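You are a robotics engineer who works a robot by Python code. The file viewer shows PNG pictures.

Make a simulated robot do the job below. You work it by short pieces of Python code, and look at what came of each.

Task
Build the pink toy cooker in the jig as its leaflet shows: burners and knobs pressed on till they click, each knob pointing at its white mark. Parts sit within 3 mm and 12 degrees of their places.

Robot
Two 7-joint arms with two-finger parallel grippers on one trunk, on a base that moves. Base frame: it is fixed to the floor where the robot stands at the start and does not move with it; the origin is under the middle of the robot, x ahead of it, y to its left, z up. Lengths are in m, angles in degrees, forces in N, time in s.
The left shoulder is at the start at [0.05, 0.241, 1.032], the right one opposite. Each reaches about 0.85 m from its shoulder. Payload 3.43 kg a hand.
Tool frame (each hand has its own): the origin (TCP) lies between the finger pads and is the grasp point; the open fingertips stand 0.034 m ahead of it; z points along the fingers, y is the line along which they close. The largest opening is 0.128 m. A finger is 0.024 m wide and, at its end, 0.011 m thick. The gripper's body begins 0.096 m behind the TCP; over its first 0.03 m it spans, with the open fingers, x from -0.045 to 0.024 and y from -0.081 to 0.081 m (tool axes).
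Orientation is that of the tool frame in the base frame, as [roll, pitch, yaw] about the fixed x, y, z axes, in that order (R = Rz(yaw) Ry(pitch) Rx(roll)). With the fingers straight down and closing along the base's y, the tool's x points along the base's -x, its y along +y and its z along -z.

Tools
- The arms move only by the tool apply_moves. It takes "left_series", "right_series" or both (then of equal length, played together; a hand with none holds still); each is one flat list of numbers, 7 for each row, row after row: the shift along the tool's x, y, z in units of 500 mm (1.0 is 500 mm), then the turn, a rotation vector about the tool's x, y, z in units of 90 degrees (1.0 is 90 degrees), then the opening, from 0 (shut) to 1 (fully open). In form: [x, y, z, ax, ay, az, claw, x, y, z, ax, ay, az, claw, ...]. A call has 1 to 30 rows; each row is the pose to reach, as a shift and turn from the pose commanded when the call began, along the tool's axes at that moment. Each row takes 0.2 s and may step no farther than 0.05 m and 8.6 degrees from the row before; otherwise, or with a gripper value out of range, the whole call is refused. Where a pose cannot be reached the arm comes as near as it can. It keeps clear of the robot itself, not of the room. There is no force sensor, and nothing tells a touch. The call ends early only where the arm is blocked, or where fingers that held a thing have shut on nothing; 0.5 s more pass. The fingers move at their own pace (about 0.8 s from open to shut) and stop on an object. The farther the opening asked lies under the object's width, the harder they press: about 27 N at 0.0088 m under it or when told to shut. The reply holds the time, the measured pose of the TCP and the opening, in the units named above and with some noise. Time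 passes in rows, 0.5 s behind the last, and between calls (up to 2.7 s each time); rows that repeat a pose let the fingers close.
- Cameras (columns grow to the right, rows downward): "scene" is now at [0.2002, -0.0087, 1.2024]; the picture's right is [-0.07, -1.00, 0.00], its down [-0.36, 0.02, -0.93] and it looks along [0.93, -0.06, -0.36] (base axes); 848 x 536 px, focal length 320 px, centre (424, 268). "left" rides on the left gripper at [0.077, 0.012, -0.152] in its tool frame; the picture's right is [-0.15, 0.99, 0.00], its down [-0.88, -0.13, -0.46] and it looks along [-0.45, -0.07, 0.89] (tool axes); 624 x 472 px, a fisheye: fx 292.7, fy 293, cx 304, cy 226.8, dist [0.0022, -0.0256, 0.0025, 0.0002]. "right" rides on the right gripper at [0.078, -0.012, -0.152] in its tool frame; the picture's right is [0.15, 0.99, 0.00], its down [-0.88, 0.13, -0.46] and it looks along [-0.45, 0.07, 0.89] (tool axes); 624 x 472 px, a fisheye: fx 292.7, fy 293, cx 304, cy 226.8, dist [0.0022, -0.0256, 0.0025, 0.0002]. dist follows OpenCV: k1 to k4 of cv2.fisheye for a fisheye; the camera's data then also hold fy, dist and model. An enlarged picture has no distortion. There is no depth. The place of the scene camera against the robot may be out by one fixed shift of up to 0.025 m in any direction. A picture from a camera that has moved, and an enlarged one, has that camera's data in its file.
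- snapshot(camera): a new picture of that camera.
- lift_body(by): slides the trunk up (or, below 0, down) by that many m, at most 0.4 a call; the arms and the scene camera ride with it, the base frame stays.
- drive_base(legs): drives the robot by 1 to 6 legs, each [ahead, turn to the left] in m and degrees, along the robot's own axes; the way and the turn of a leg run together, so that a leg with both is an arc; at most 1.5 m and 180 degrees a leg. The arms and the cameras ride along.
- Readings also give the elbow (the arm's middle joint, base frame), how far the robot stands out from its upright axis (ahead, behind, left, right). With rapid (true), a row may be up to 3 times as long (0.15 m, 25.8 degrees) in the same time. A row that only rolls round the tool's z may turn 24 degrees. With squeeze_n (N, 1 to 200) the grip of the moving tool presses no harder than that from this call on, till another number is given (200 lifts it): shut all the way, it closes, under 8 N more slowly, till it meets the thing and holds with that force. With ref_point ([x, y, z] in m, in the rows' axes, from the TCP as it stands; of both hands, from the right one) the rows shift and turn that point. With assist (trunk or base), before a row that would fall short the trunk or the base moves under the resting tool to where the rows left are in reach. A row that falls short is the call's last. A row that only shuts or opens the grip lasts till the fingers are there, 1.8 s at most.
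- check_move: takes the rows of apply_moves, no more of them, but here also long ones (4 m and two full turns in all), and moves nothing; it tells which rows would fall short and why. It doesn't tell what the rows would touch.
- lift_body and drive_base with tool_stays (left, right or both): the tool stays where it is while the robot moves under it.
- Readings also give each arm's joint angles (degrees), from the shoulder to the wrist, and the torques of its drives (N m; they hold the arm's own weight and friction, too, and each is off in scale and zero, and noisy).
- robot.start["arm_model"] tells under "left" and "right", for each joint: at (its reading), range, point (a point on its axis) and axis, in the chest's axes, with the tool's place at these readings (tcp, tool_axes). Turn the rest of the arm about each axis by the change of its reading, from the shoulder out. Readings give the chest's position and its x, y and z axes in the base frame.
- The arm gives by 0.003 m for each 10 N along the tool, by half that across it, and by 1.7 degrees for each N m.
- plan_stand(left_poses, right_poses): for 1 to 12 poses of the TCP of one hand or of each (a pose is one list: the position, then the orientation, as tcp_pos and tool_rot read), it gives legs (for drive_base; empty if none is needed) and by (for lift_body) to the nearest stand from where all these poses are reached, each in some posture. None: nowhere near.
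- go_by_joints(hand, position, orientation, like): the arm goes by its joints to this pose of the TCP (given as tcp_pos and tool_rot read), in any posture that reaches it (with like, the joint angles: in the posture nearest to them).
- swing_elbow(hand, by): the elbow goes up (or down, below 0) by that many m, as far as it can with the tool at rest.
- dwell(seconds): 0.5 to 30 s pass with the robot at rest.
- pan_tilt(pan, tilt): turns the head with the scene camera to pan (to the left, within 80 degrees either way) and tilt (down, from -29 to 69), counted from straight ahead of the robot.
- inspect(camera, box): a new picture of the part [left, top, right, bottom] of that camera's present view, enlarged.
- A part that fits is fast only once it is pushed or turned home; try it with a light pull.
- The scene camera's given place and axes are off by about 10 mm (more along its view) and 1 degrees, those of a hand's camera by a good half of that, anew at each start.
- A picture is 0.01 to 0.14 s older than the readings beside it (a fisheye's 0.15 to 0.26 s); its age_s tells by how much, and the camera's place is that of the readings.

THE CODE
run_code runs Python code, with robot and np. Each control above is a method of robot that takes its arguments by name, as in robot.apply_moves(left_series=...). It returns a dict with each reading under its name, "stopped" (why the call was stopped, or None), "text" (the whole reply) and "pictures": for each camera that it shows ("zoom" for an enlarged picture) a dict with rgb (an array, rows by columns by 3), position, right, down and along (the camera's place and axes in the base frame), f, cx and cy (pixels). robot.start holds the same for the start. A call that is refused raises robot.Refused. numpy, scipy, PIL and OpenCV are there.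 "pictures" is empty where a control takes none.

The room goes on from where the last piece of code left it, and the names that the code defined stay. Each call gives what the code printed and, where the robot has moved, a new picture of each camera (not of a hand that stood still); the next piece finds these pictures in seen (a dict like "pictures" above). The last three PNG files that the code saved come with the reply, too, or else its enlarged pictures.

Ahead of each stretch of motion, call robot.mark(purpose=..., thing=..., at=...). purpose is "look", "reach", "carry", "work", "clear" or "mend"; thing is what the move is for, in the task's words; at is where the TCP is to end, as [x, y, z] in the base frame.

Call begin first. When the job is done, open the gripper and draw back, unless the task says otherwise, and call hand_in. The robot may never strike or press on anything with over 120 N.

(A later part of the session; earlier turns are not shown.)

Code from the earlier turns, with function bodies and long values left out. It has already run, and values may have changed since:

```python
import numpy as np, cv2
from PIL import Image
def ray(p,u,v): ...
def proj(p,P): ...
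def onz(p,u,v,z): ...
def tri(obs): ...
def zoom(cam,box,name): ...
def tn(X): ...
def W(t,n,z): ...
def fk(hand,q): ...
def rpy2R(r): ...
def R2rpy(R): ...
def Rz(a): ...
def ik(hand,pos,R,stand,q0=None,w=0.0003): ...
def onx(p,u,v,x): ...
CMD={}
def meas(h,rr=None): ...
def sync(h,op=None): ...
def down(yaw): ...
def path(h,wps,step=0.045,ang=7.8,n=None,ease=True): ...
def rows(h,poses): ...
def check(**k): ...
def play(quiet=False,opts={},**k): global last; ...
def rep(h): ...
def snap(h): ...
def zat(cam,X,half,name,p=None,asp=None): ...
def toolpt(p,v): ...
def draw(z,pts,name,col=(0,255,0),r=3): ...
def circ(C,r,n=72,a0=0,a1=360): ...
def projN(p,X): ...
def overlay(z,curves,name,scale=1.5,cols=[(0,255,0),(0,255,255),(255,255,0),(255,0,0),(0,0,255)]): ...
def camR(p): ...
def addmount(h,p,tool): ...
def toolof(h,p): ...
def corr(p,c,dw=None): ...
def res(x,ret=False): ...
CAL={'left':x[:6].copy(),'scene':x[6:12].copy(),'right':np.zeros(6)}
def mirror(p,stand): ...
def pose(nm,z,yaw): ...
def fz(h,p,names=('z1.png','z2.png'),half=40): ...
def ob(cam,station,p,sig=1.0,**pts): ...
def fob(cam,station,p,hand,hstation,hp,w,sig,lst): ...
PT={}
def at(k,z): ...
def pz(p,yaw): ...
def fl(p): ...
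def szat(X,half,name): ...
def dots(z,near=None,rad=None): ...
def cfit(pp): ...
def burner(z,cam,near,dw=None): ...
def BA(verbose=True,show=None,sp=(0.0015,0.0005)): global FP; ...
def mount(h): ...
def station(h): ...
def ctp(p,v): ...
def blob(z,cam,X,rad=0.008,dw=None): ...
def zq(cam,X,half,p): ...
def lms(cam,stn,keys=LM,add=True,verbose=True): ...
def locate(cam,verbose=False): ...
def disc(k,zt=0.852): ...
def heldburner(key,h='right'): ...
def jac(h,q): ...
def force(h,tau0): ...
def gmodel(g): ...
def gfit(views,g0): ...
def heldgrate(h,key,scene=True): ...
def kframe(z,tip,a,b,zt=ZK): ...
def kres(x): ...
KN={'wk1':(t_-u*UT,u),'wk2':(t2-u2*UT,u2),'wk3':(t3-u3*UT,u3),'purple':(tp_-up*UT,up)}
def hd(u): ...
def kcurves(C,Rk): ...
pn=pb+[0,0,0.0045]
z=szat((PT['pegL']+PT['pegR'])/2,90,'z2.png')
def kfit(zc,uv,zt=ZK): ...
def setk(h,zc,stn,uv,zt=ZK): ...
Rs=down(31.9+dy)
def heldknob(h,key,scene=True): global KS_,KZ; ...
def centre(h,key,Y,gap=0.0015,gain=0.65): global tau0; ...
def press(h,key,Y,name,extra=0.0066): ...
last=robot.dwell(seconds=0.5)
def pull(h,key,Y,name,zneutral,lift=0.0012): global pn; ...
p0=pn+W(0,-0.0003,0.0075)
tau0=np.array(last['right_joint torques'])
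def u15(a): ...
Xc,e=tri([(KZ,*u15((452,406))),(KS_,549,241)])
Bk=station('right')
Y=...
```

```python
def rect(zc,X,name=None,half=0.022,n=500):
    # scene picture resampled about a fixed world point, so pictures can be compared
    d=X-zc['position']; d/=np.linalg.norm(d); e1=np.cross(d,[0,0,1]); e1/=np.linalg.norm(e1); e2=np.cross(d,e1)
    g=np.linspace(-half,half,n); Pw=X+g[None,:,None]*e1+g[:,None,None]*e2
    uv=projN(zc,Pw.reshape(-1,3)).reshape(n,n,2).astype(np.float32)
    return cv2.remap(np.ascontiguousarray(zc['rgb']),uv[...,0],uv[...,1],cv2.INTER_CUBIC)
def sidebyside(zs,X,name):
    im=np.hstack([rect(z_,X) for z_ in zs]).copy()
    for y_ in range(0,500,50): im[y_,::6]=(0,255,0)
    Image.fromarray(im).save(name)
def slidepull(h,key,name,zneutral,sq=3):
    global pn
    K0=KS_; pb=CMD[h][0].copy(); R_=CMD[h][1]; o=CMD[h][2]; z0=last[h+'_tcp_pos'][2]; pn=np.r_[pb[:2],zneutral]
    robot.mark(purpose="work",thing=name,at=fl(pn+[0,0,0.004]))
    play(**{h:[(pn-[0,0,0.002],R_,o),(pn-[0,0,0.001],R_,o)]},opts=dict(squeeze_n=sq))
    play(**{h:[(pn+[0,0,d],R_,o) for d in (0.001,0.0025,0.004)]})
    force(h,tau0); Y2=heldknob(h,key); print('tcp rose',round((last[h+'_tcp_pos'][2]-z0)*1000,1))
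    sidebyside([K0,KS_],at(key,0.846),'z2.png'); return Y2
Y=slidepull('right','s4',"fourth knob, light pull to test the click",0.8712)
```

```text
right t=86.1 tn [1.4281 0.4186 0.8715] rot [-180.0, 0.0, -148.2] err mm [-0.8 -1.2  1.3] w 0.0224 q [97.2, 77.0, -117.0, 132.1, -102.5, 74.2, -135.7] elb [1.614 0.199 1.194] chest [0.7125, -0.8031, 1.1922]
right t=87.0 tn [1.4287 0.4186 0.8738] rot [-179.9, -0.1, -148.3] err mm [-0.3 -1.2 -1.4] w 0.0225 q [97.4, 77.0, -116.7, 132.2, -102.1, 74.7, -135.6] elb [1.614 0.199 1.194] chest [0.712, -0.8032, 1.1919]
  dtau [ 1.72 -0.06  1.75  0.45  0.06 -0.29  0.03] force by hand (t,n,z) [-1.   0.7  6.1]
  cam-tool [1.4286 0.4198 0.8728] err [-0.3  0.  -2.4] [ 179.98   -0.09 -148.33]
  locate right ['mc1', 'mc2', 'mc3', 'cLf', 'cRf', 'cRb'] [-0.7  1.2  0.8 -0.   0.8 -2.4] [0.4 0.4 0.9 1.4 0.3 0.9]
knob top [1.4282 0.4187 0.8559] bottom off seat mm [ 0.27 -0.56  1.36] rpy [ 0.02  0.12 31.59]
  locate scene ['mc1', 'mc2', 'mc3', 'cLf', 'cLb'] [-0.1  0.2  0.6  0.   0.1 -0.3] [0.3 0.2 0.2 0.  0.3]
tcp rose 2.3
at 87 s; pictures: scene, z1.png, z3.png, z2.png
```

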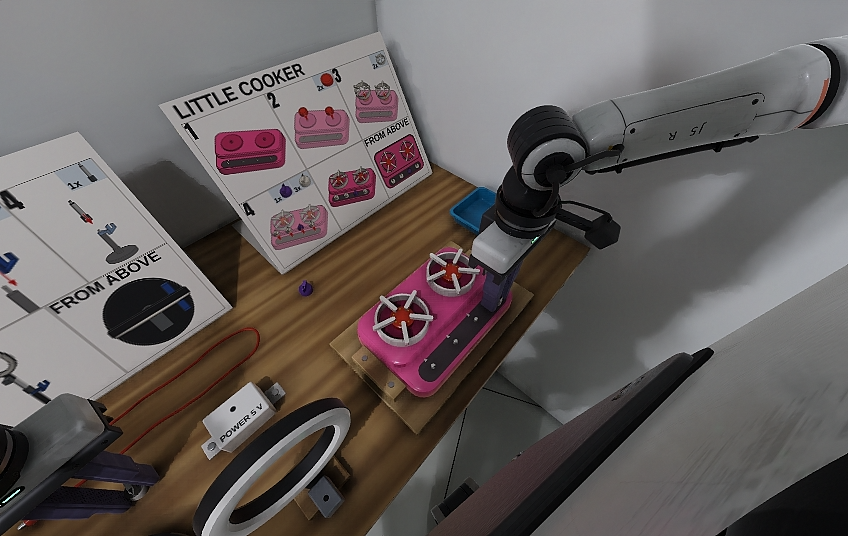

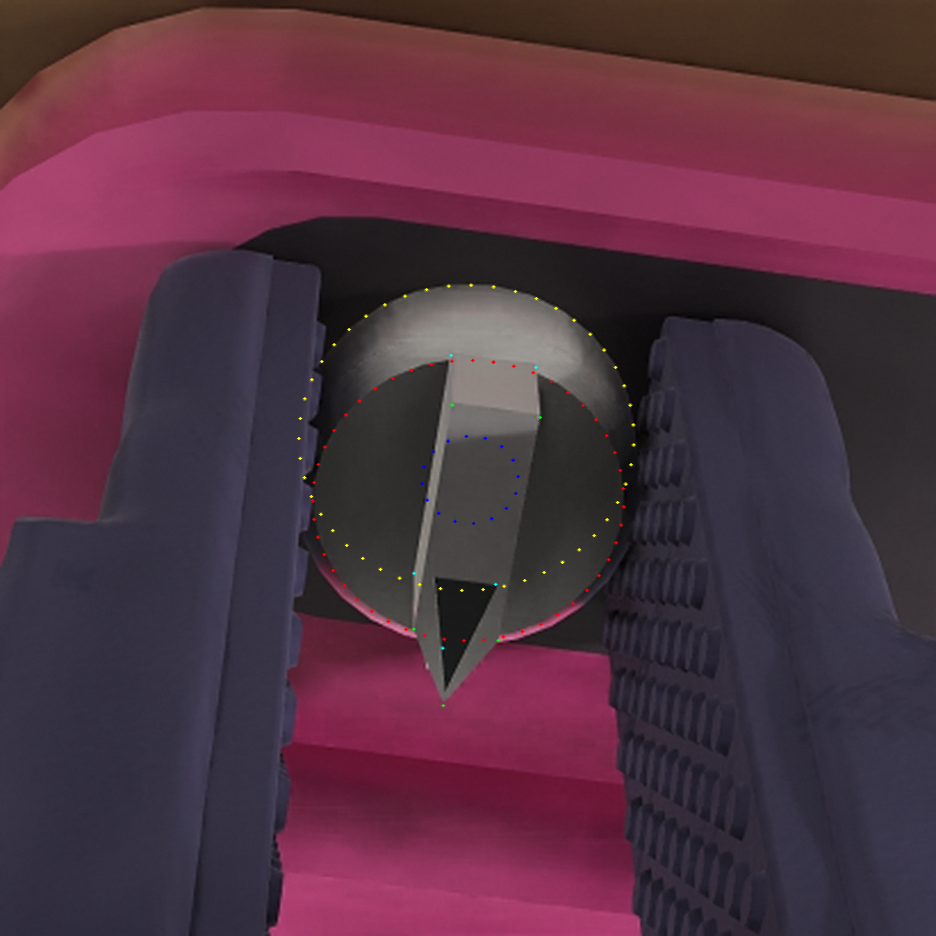

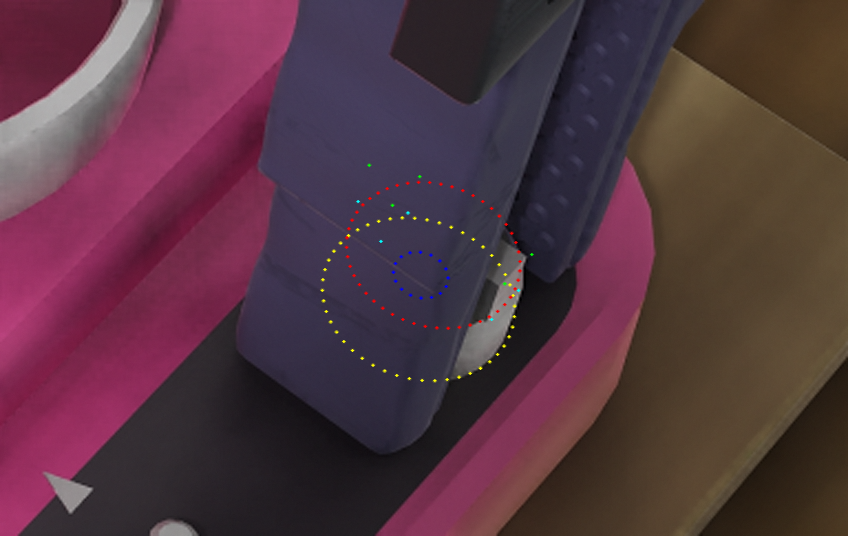

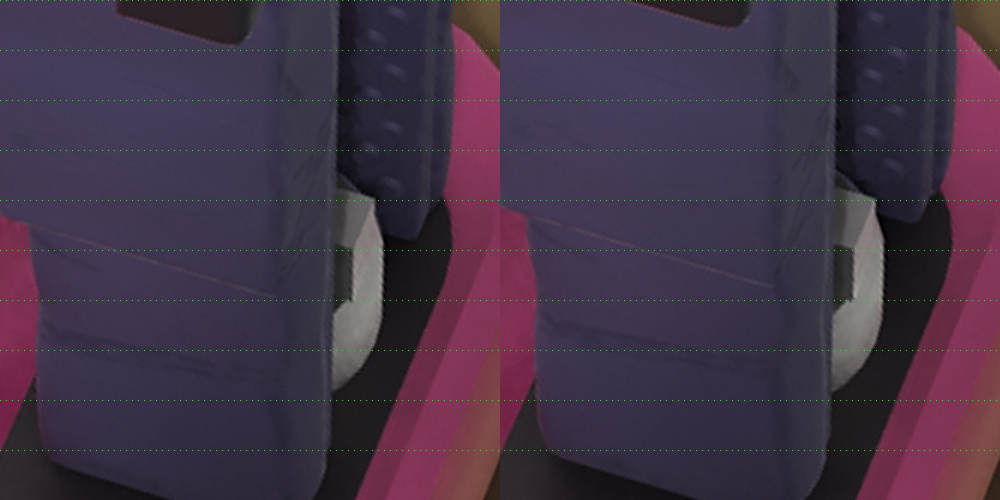

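```python
robot.mark(purpose="clear",thing="fourth knob",at=fl(pn+[0,0,0.035]))
pc0=CMD['right'][0].copy()
play(right=[(pc0,Rs,0.040)]); assert last['right_gripper_width']>0.033, 'not open'
Rk2=down(224); tg2=KN['wk2'][0]*[1,1,0]+[0,0,0.8375]+W(0.0008,-0.0003,0)
robot.mark(purpose="reach",thing="white knob beside the jig",at=fl(tg2))
pl=path('right',[(pc0+W(0.002,0,0.027),Rs,0.042),(W(1.50,0.445,0.908),down(220),0.042),(tg2+W(-0.004,-0.002,0.042),Rk2,0.042),(tg2+[0,0,0.003],Rk2,0.042)],step=0.035)+[(tg2,Rk2,0.042),(tg2,Rk2,0.014)]
print([tn(p_[0]).round(3) for p_ in pl]); c_=check(right=pl); print(c_); assert 'every row' in c_
play(right=pl,opts=dict(squeeze_n=200))
B11=station('right'); d11=locate('right')
B11z=corr(zat('right',ctp(B11,[0,0,0.026]),50,'z1.png',corr(B11,CAL['right'])),CAL['right'],d11)
ds=locate('scene')
z=corr(szat(at('s4',0.846),32,'z3.png'),CAL['scene'],ds); overlay(z,kcurves(at('s4',0.8545),Rz(31.9)),'z3.png',1.0); S4home=z
for k,zz_ in (('pegL',0.8631),('pegR',0.8621)):
    z=szat(at(k,0.86),40,'z2.png'); burner(z,'scene',at(k,zz_),ds)
```

```text
right t=87.8 tn [1.4281 0.4202 0.8758] rot [-179.9, -0.1, -148.3] err mm [-0.8  0.5  0.6] w 0.0404 q [97.7, 77.1, -116.5, 132.3, -101.8, 75.0, -135.8] elb [1.615 0.198 1.196] chest [0.7118, -0.8029, 1.1921]
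[array([1.43 , 0.42 , 0.896]), array([1.44 , 0.422, 0.905]), array([1.471, 0.433, 0.907]), array([1.502, 0.446, 0.908]), array([1.529, 0.46 , 0.899]), array([1.548, 0.472, 0.882]), array([1.552, 0.474, 0.857]), array([1.553, 0.474, 0.84 ]), array([1.553, 0.474, 0.838]), array([1.553, 0.474, 0.838])]
right hand would fall short: row 6, 7, 8, 9, 10 (row 6: joint 7 at its end (1 is at the shoulder); short by 0.008 m and 1.0 degrees; another posture of the arm reaches the last pose; with assist the robot looks for a place from which the rows are in reach)
Traceback (most recent call last):
  File "code79", line 8, in <module>
    print([tn(p_[0]).round(3) for p_ in pl]); c_=check(right=pl); print(c_); assert 'every row' in c_
                                                                                    ^^^^^^^^^^^^^^^^^
AssertionError
at 88 s; pictures: scene, right
```

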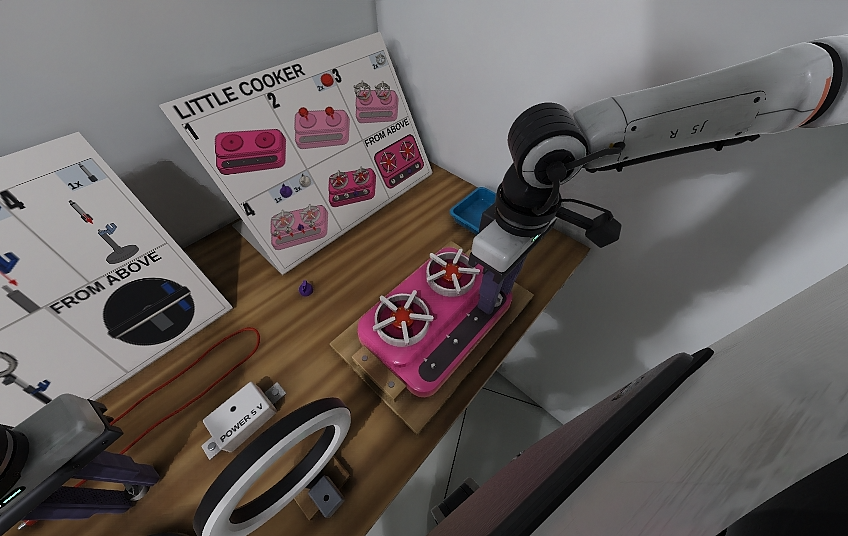

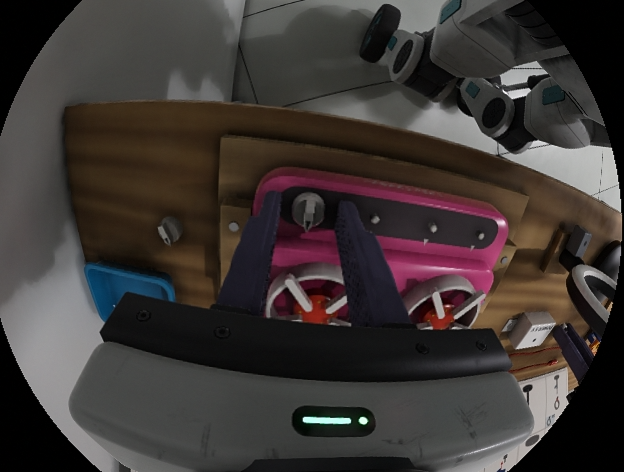

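```python
Rk2=down(213.5)
pl=path('right',[(pc0+W(0.002,0,0.027),Rs,0.042),(W(1.50,0.445,0.908),down(213),0.042),(tg2+W(-0.004,-0.002,0.042),Rk2,0.042),(tg2+[0,0,0.003],Rk2,0.042)],step=0.035)+[(tg2,Rk2,0.042),(tg2,Rk2,0.014)]
c_=check(right=pl); print(c_); assert 'every row' in c_
play(right=pl,opts=dict(squeeze_n=200))
B11=station('right'); d11=locate('right')
B11z=corr(zat('right',ctp(B11,[0,0,0.026]),50,'z1.png',corr(B11,CAL['right'])),CAL['right'],d11)
ds=locate('scene')
for k,zz_ in (('pegR',0.8621),('pegL',0.8631)):
    z=szat(at(k,0.86),40,'z2.png'); burner(z,'scene',at(k,zz_),ds)
z=corr(szat(at('s4',0.846),32,'z3.png'),CAL['scene'],ds); overlay(z,kcurves(at('s4',0.8545),Rz(31.9)),'z3.png',1.0); S4home=z
```

```text
every row is in reach
right t=91.1 tn [1.5533 0.4742 0.8382] rot [-179.9, 0.2, -146.6] err mm [0.3 0.3 0.7] w 0.0209 q [96.7, 76.2, -119.6, 104.9, -94.6, 67.2, -164.6] elb [1.614 0.201 1.191] chest [0.7116, -0.803, 1.1914]
  cam-tool [1.5529 0.4753 0.838 ] err [-0.1  1.3  0.5] [-180.      0.17 -146.52]
  locate right ['mc1', 'mc2', 'cRf', 'cRb'] [-0.4  1.  -0.4 -0.5  1.1 -1.5] [0.3 0.1 0.8 0.9]
  locate scene ['mc1', 'mc2', 'mc3', 'cLf', 'cLb', 'cRb'] [ 0.1  0.5  0.1  0.3  0.1 -0.3] [0.6 0.  0.6 0.3 0.2 0.6]
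scene burner 7 [1.411  0.4978 0.8621] r 0.01283 e 0.00011 phase 2.1
scene burner 6 [1.2966 0.4975 0.8631] r 0.01285 e 0.00002 phase 2.0
at 91 s; pictures: scene, right, z1.png, z2.png, z3.png
```

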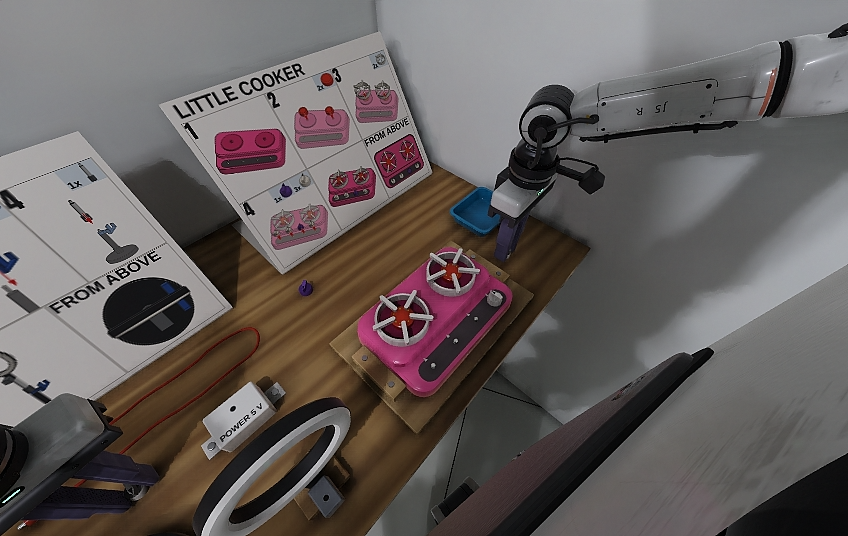

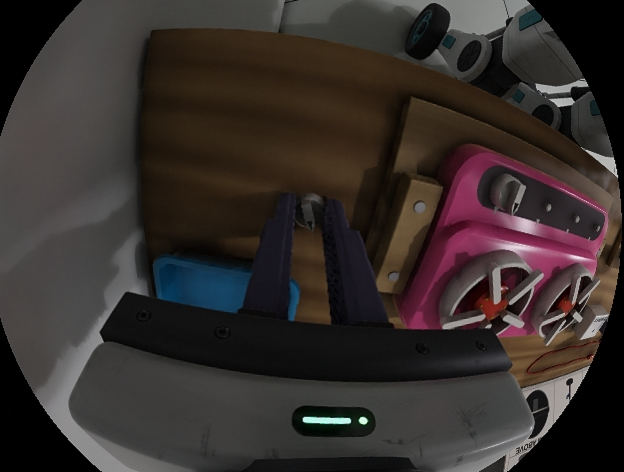

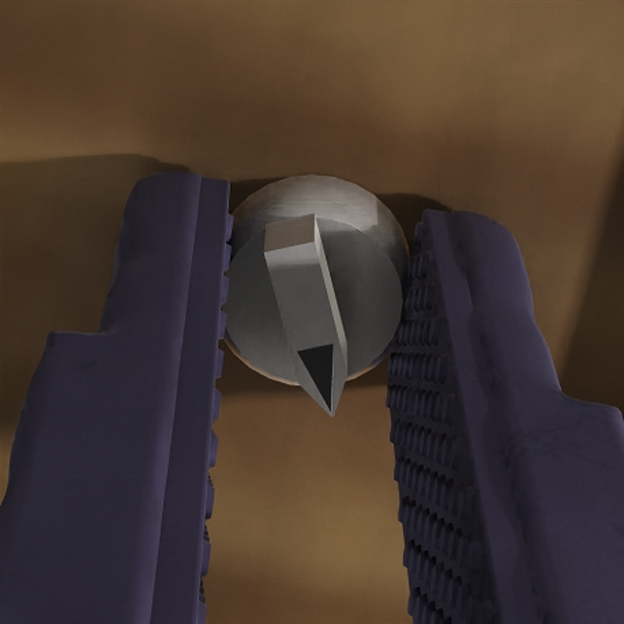

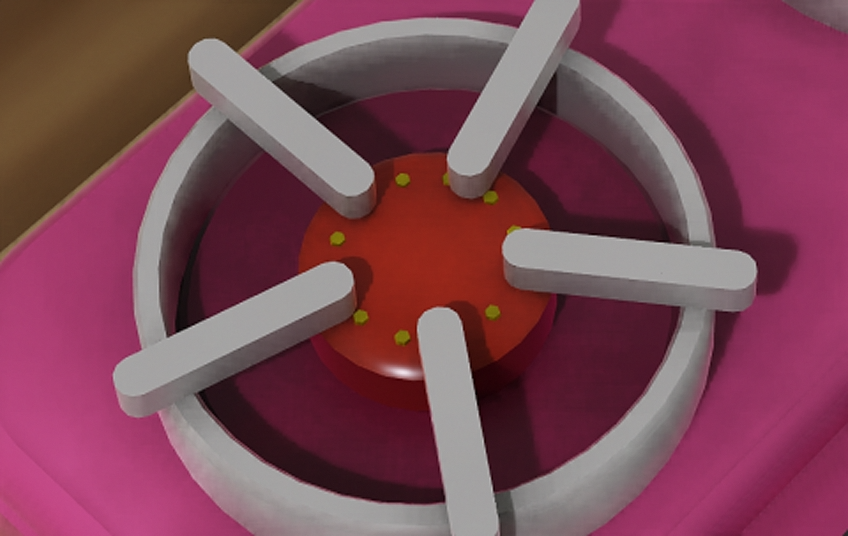

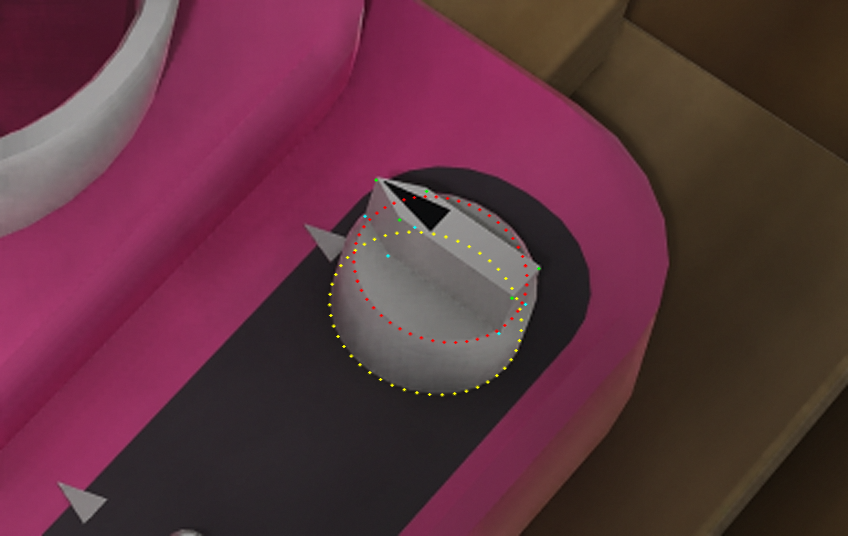

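```python
B11c=dict(B11); B11c['ctool']=(B11['ctool'][0]+d11[3:],B11['ctool'][1])
kin,dy=setk('right',B11z,B11c,[(332,417),(264,252),(314,241)])
Rs=down(31.9+dy); hv=at('s2',0.8865)-Rs@np.array([kin[0],kin[1],0])
robot.mark(purpose="carry",thing="white knob, to the second shaft",at=fl(hv-[0,0,0.012]))
pl=path('right',[(CMD['right'][0]+W(-0.003,-0.004,0.048),down(211)),(W(1.49,0.43,0.917),down(203)),(W(1.39,0.42,0.917),down(194)),(hv+W(0.004,0,0.018),Rs),(hv+[0,0,0.0015],Rs)],step=0.04)+[(hv,Rs,0.014)]
print([tn(p_[0]).round(3) for p_ in pl]); c_=check(right=pl+[(hv-[0,0,0.02],Rs,0.014)]); print(c_); assert 'every row' in c_
play(right=pl)
Y=heldknob('right','s2')
```

```text
knob [1.5524 0.4737 0.8174] heading 55.2 len 0.0215
  in tool [ 0.0017 -0.0006  0.019 ] 158.28727004661954
[array([1.552, 0.473, 0.864]), array([1.547, 0.467, 0.892]), array([1.518, 0.446, 0.911]), array([1.484, 0.428, 0.917]), array([1.447, 0.421, 0.917]), array([1.408, 0.42 , 0.917]), array([1.368, 0.42 , 0.915]), array([1.333, 0.421, 0.905]), array([1.329, 0.421, 0.888]), array([1.329, 0.421, 0.886])]
every row is in reach
right t=93.4 tn [1.3272 0.4202 0.8864] rot [-179.9, -0.2, -169.7] err mm [-1.4 -1.  -0.1] w 0.0209 q [98.2, 57.6, -115.9, 138.4, -101.4, 74.2, -89.2] elb [1.593 0.302 1.207] chest [0.713, -0.8027, 1.1908]
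  cam-tool [1.3277 0.4209 0.8862] err [-0.9 -0.3 -0.3] [ 179.92   -0.12 -169.71]
  locate right ['mc1', 'mc3', 'cLf', 'cLb', 'cRf'] [-2.7 -0.7  0.9  0.6  0.8  1.4] [1.2 0.9 0.4 1.5 0.4]
knob top [1.3278 0.42   0.8686] bottom off seat mm [-0.82  0.54 14.11] rpy [-0.    0.23 32.07]
  locate scene ['mc1', 'cLf', 'cLb'] [-0.1  0.2  0.2  0.   0.  -0.2] [0.2 0.3 0.4]
at 93 s; pictures: scene, right, z1.png, z3.png
```

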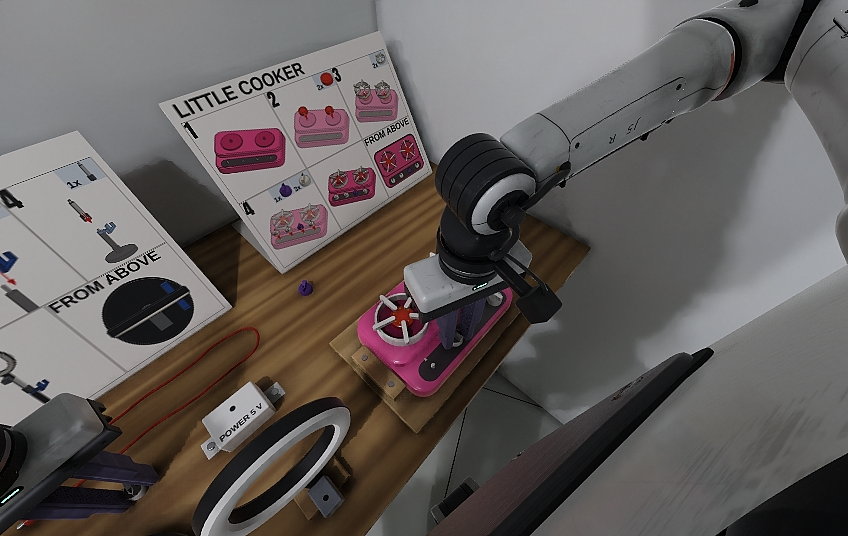

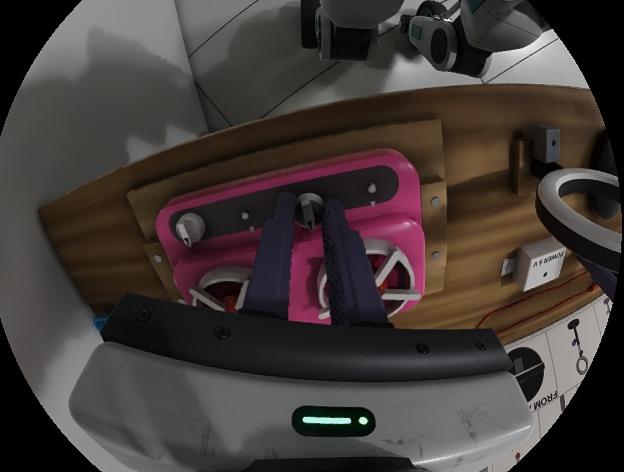

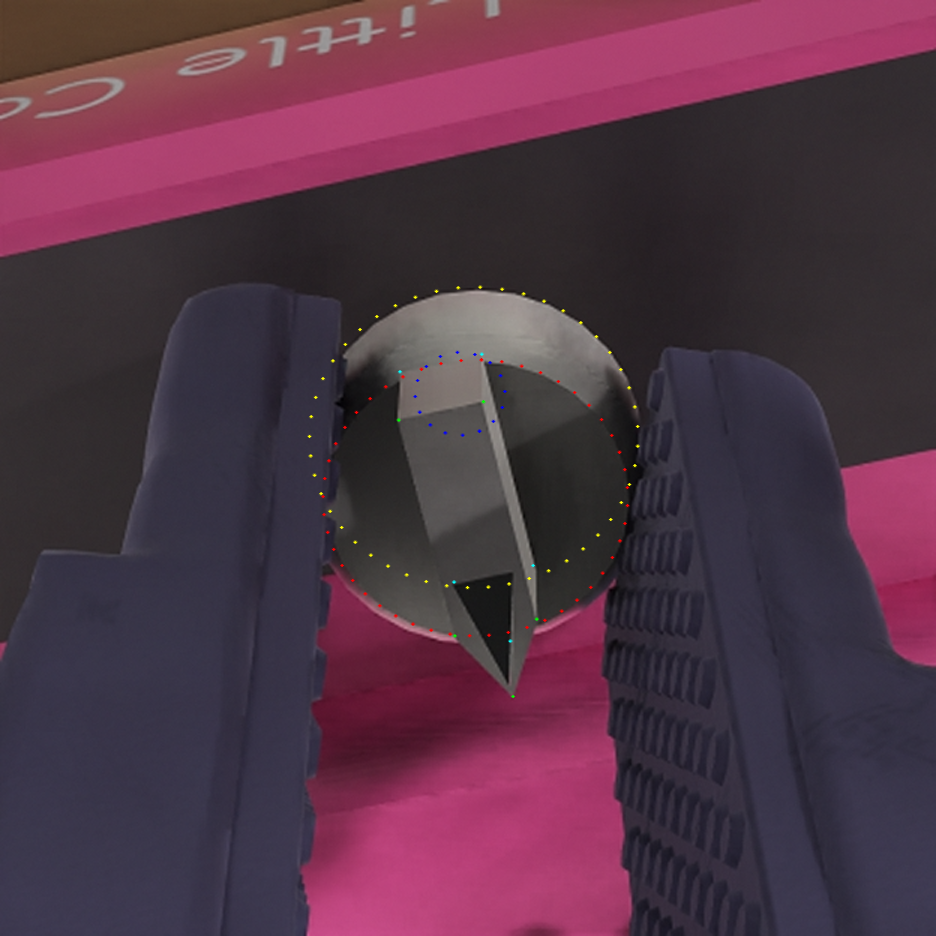

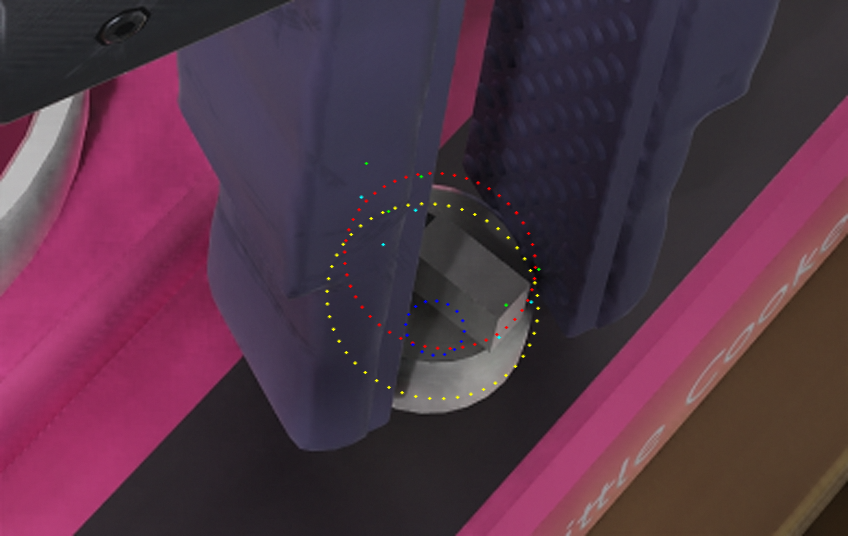

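```python
for a,b in [((398,420),(530,284)),((484,401),(497,320))]:
    Xc,e=tri([(KZ,*u15(a)),(KS_,*b)]); print(tn(Xc),e, tn(onz(KS_,*b,0.8665)))
p0=CMD['right'][0]+W(0.0007,0,-0.0035)
play(right=[(p0+[0,0,0.0003],Rs,0.014),(p0,Rs,0.014)]); tau0=np.array(last['right_joint torques'])
Y=heldknob('right','s2')
```

```text
[1.3307 0.4105 0.865 ] [0.0006665728279345591, 0.000666572827934737] [1.3296 0.4096 0.8665]
[1.3249 0.4104 0.8651] [0.0006169762911990734, 0.0006169762911990676] [1.3239 0.4096 0.8665]
right t=93.8 tn [1.3287 0.4206 0.8841] rot [-179.9, -0.2, -169.7] err mm [-0.7 -0.6  1.1] w 0.0209 q [97.9, 57.6, -116.1, 138.1, -101.8, 74.0, -89.4] elb [1.589 0.3   1.206] chest [0.7129, -0.8027, 1.1908]
  cam-tool [1.3288 0.4214 0.8827] err [-0.6  0.2 -0.3] [-179.92   -0.1  -169.83]
  locate right ['mc1', 'mc3', 'cLf', 'cLb', 'cRf'] [0.6 0.4 1.3 0.4 0.8 0.4] [1.1 1.  0.6 0.6 0.8]
knob top [1.3281 0.4204 0.8641] bottom off seat mm [-0.52  1.02  9.59] rpy [ 0.03  0.23 31.98]
  locate scene ['mc1', 'cLb'] [-0.2  0.2  0.4  0.  -0.  -0.2] [0.3 0.3]
at 94 s; pictures: scene, z1.png, z3.png
```

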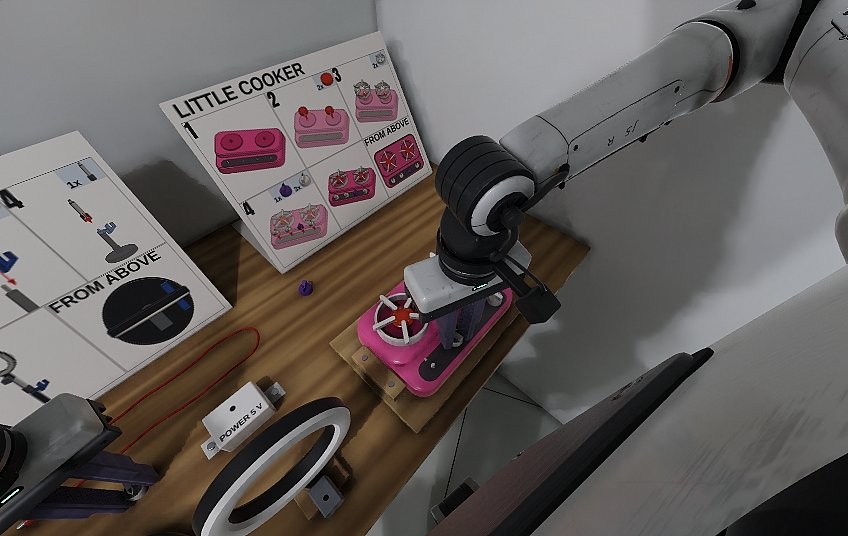

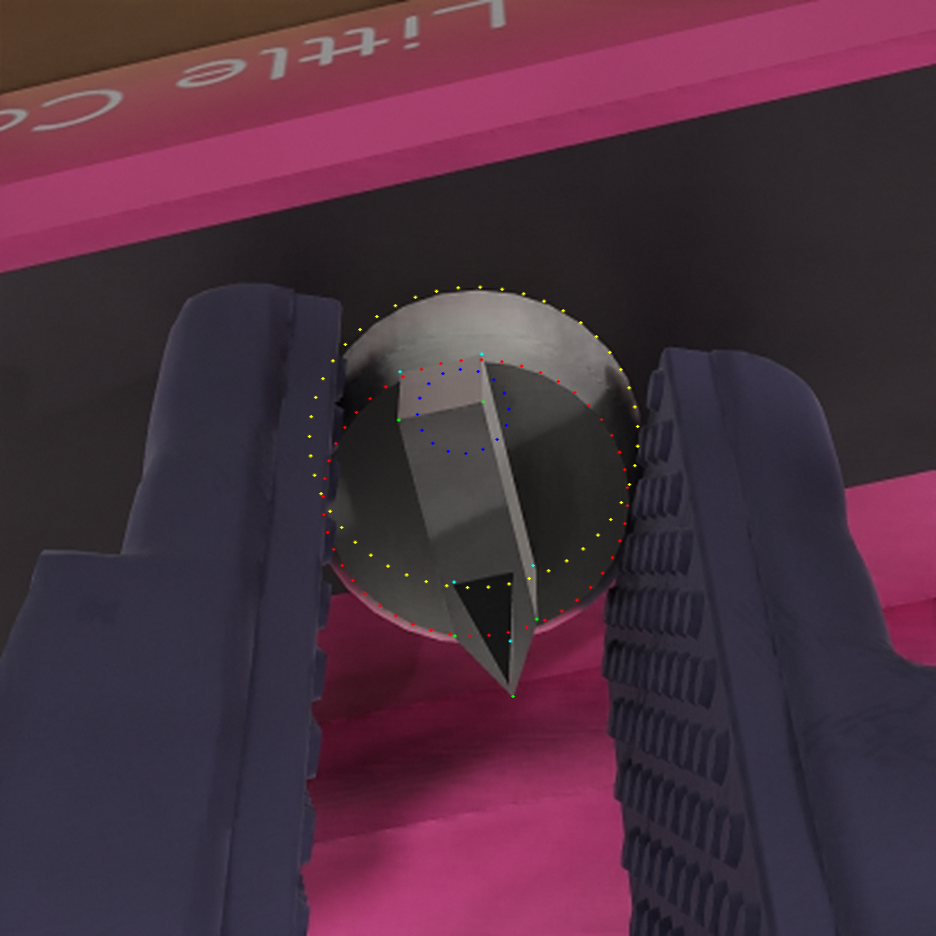

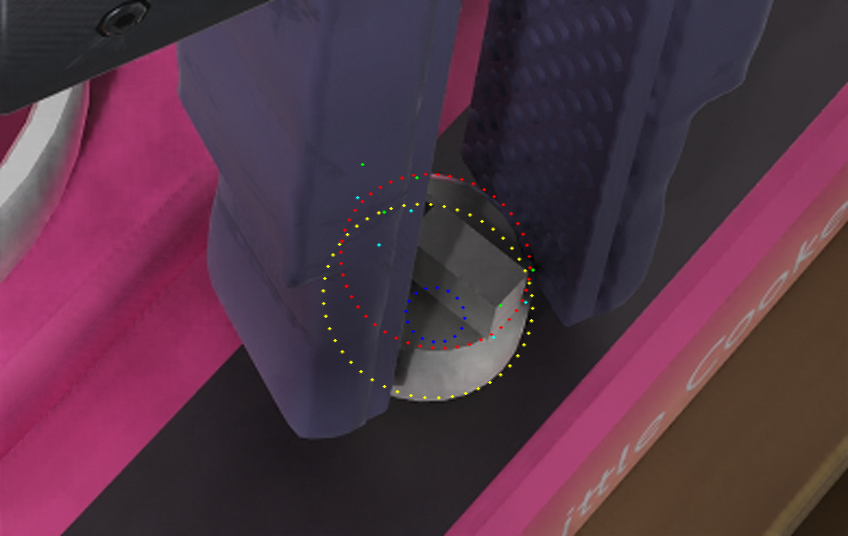

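```python
def press(h,key,Y,name,extra=0.0055,gain=0.8):
    global ZN
    off=Y-at(key,0.8365); R_=CMD[h][1]; o=CMD[h][2]; dz=off[2]
    p0=CMD[h][0]-off*[gain,gain,0]; ZN=p0[2]-dz
    robot.mark(purpose="work",thing=name,at=fl(p0-[0,0,dz]))
    play(**{h:[(p0-[0,0,d],R_,o) for d in (max(0.0005,dz-0.0075),dz-0.0045,dz-0.001,dz+0.0025,dz+extra)]})
    force(h,tau0); print('neutral z',ZN)
    return heldknob(h,key)
Y=press('right','s2',Y,"white knob, pressed on the second shaft")
```

```text
right t=95.2 tn [1.3284 0.4185 0.875 ] rot [180.0, -0.1, -169.8] err mm [-1.3 -1.9  7.1] w 0.0209 q [96.3, 57.6, -116.9, 137.6, -103.8, 73.1, -89.4] elb [1.59  0.298 1.202] chest [0.7112, -0.804, 1.1901]
  dtau [-2.33  0.26 -1.93 -2.44 -0.69 -0.13  0.03] force by hand (t,n,z) [  0.8   3.4 -13.7]
neutral z 0.8734122126024493
  cam-tool [1.3287 0.4195 0.8728] err [-1.1 -0.9  4.9] [ 179.88   -0.05 -169.6 ]
  locate right ['mc1', 'mc3', 'cLf', 'cLb', 'cRf'] [-0.3  0.5  0.5  1.1  0.6 -0.5] [1.6 0.9 0.7 0.7 0.9]
knob top [1.3287 0.419  0.8533] bottom off seat mm [ 0.07 -0.43 -1.2 ] rpy [ 0.16  0.14 32.16]
  locate scene ['mc1', 'cLb'] [-0.1  0.2  0.6  0.1  0.1 -0.3] [0.4 0.4]
at 95 s; pictures: scene, right, z1.png, z3.png
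```

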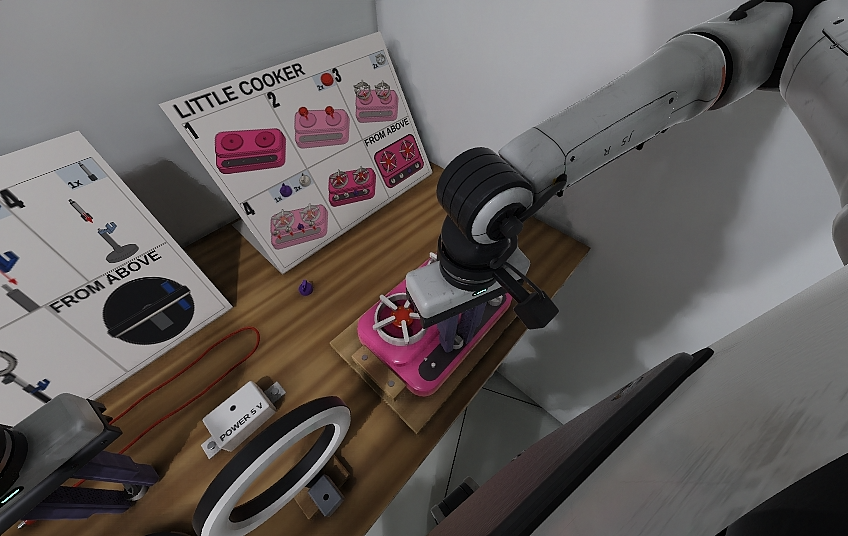

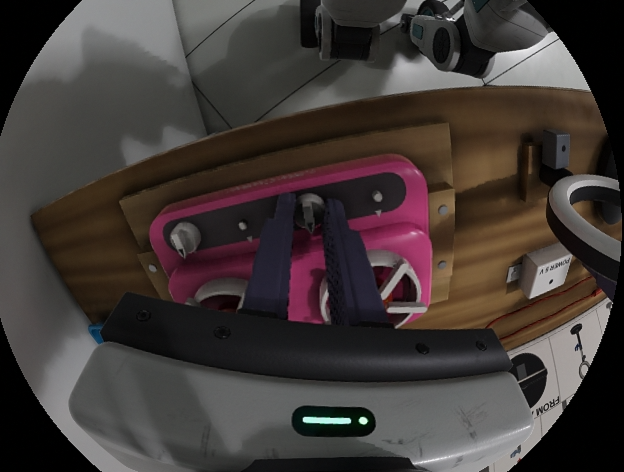

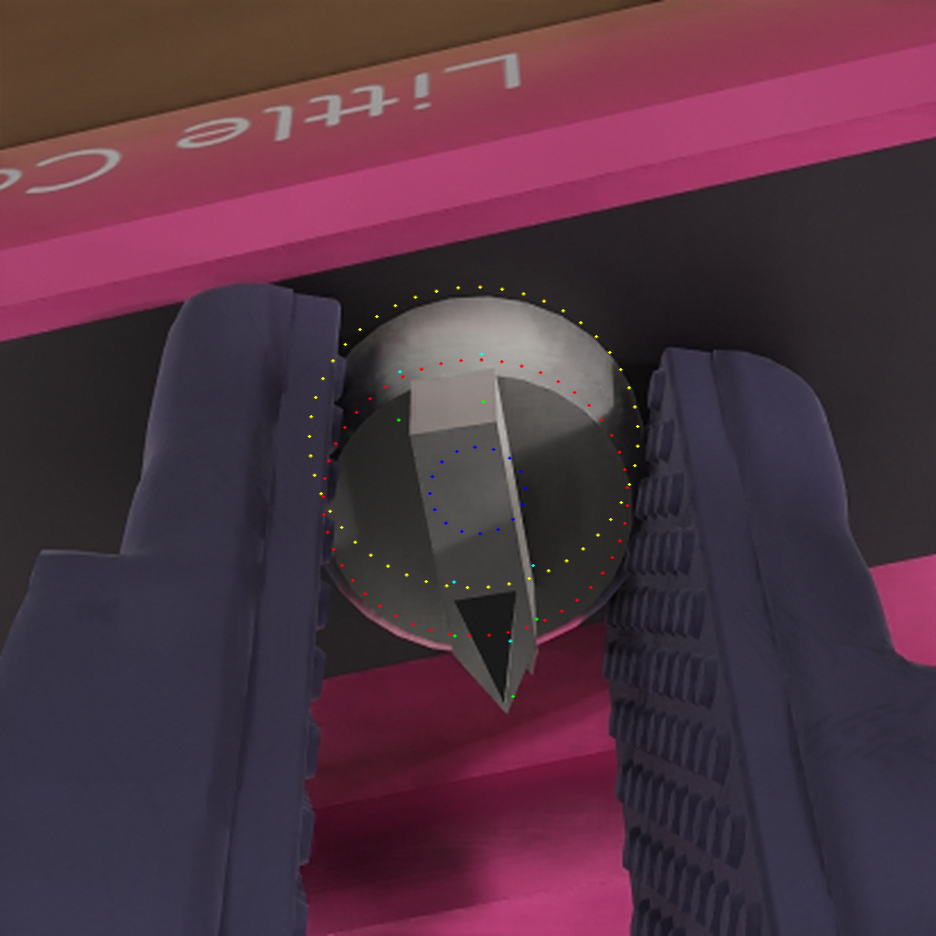

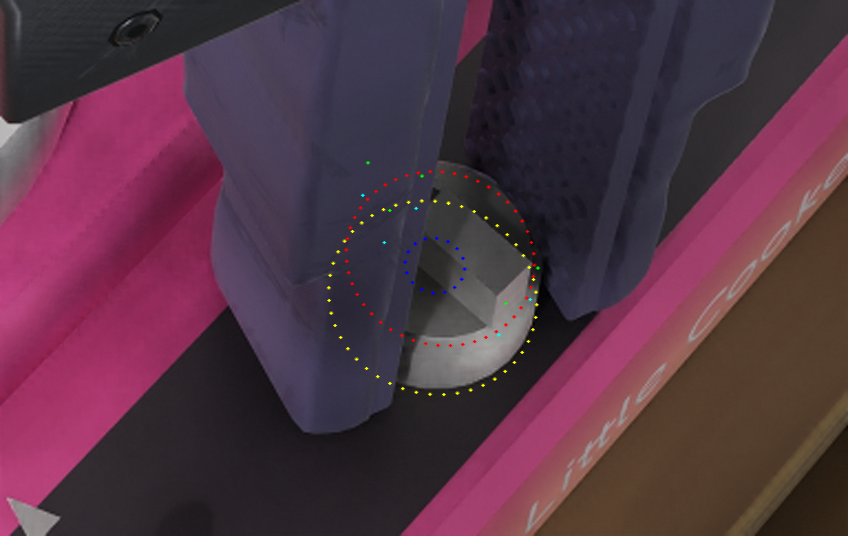

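```python
for a,b in [((411,433),(530,263)),((497,421),(496,297))]:
    Xc,e=tri([(KZ,*u15(a)),(KS_,*b)]); print(tn(Xc),e)
kfit(KZ,[u15(a) for a in [(507,713),(411,433),(497,421)]],0.8545); print(tn(PT['s2']))
overlay(KZ,kcurves(at('s2',0.8545),Rz(28.5)),'z1.png',1.5); overlay(KS_,kcurves(at('s2',0.8545),Rz(28.5)),'z3.png',1.4)
```

```text
[1.3309 0.4091 0.8546] [4.058345807241572e-05, 4.058345807214787e-05]
[1.3253 0.4094 0.8547] [3.956737392804922e-05, 3.9567373928251646e-05]
  knob [1.3286 0.4197 0.8545] heading 28.9 len 0.0213
[1.3286 0.4194 0.8428]
at 95 s; pictures: z1.png, z3.png
```

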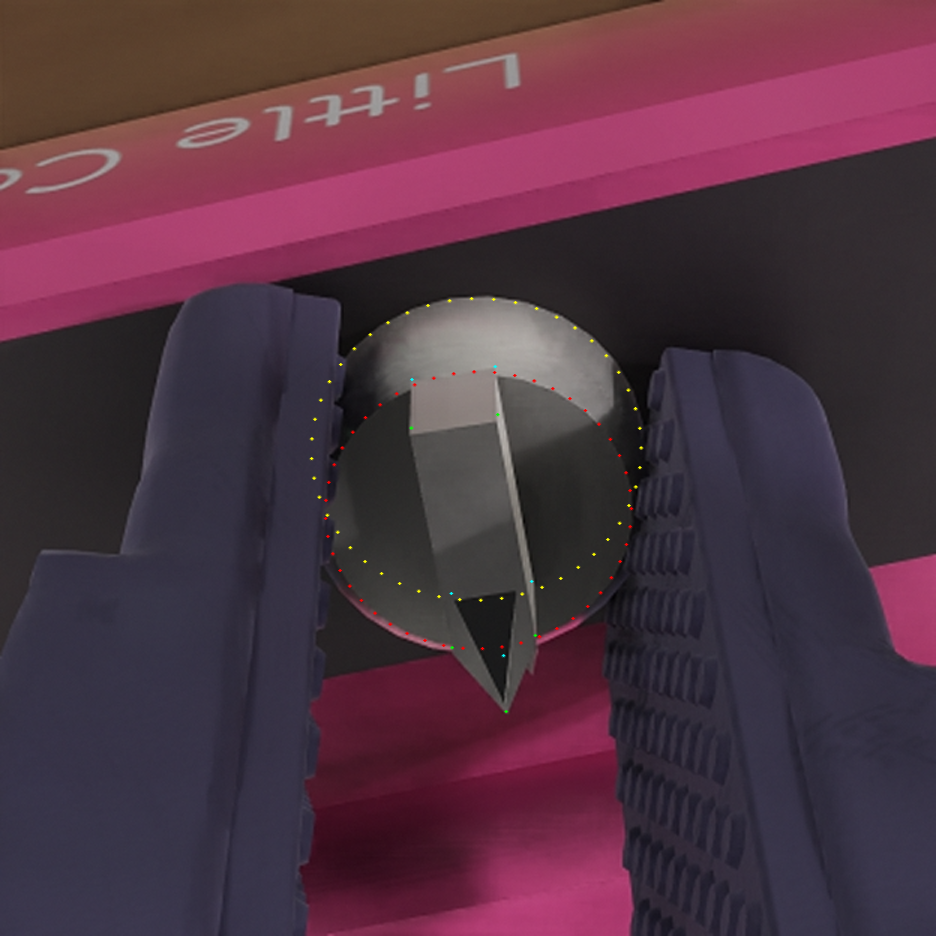

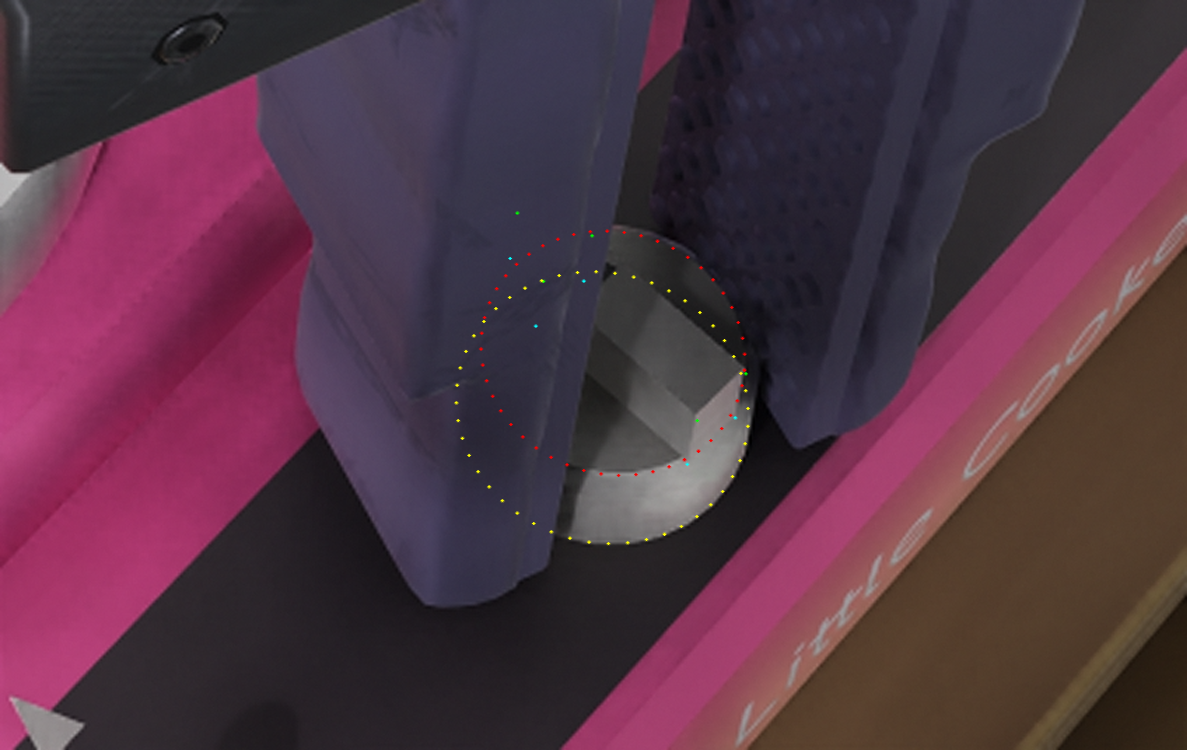

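```python
Y=slidepull('right','s2',"second knob, light pull to test the click",0.8735,sq=2.5)
```

```text
right t=96.2 tn [1.3293 0.4186 0.8739] rot [180.0, 0.1, -169.5] err mm [-0.5 -1.8  1.4] w 0.0218 q [96.1, 57.7, -116.9, 137.9, -104.4, 73.0, -89.3] elb [1.589 0.303 1.202] chest [0.7128, -0.8015, 1.1898]
right t=97.1 tn [1.331  0.4195 0.8778] rot [-179.8, 0.2, -169.6] err mm [ 1.3 -0.9  0.3] w 0.0218 q [96.7, 57.7, -116.5, 138.1, -103.5, 73.7, -89.3] elb [1.591 0.297 1.202] chest [0.7131, -0.8017, 1.1899]
  dtau [1.06 0.17 0.37 0.49 0.29 0.3  0.01] force by hand (t,n,z) [ 0.8 -1.6  4.6]
  cam-tool [1.3294 0.4205 0.8773] err [-0.4  0.1 -0.2] [-179.93    0.11 -169.62]
  locate right ['mc1', 'mc3', 'cLf', 'cLb'] [-0.4  0.2  0.6  0.6  0.2 -3. ] [1.  0.3 0.3 0.5]
knob top [1.3295 0.4194 0.8553] bottom off seat mm [0.95 0.07 0.79] rpy [-0.1   0.04 32.14]
  locate scene ['mc1', 'cLb'] [-0.2  0.2  0.5  0.1  0.  -0.2] [0.3 0.3]
tcp rose 2.8
at 97 s; pictures: scene, right, z1.png, z3.png, z2.png
```

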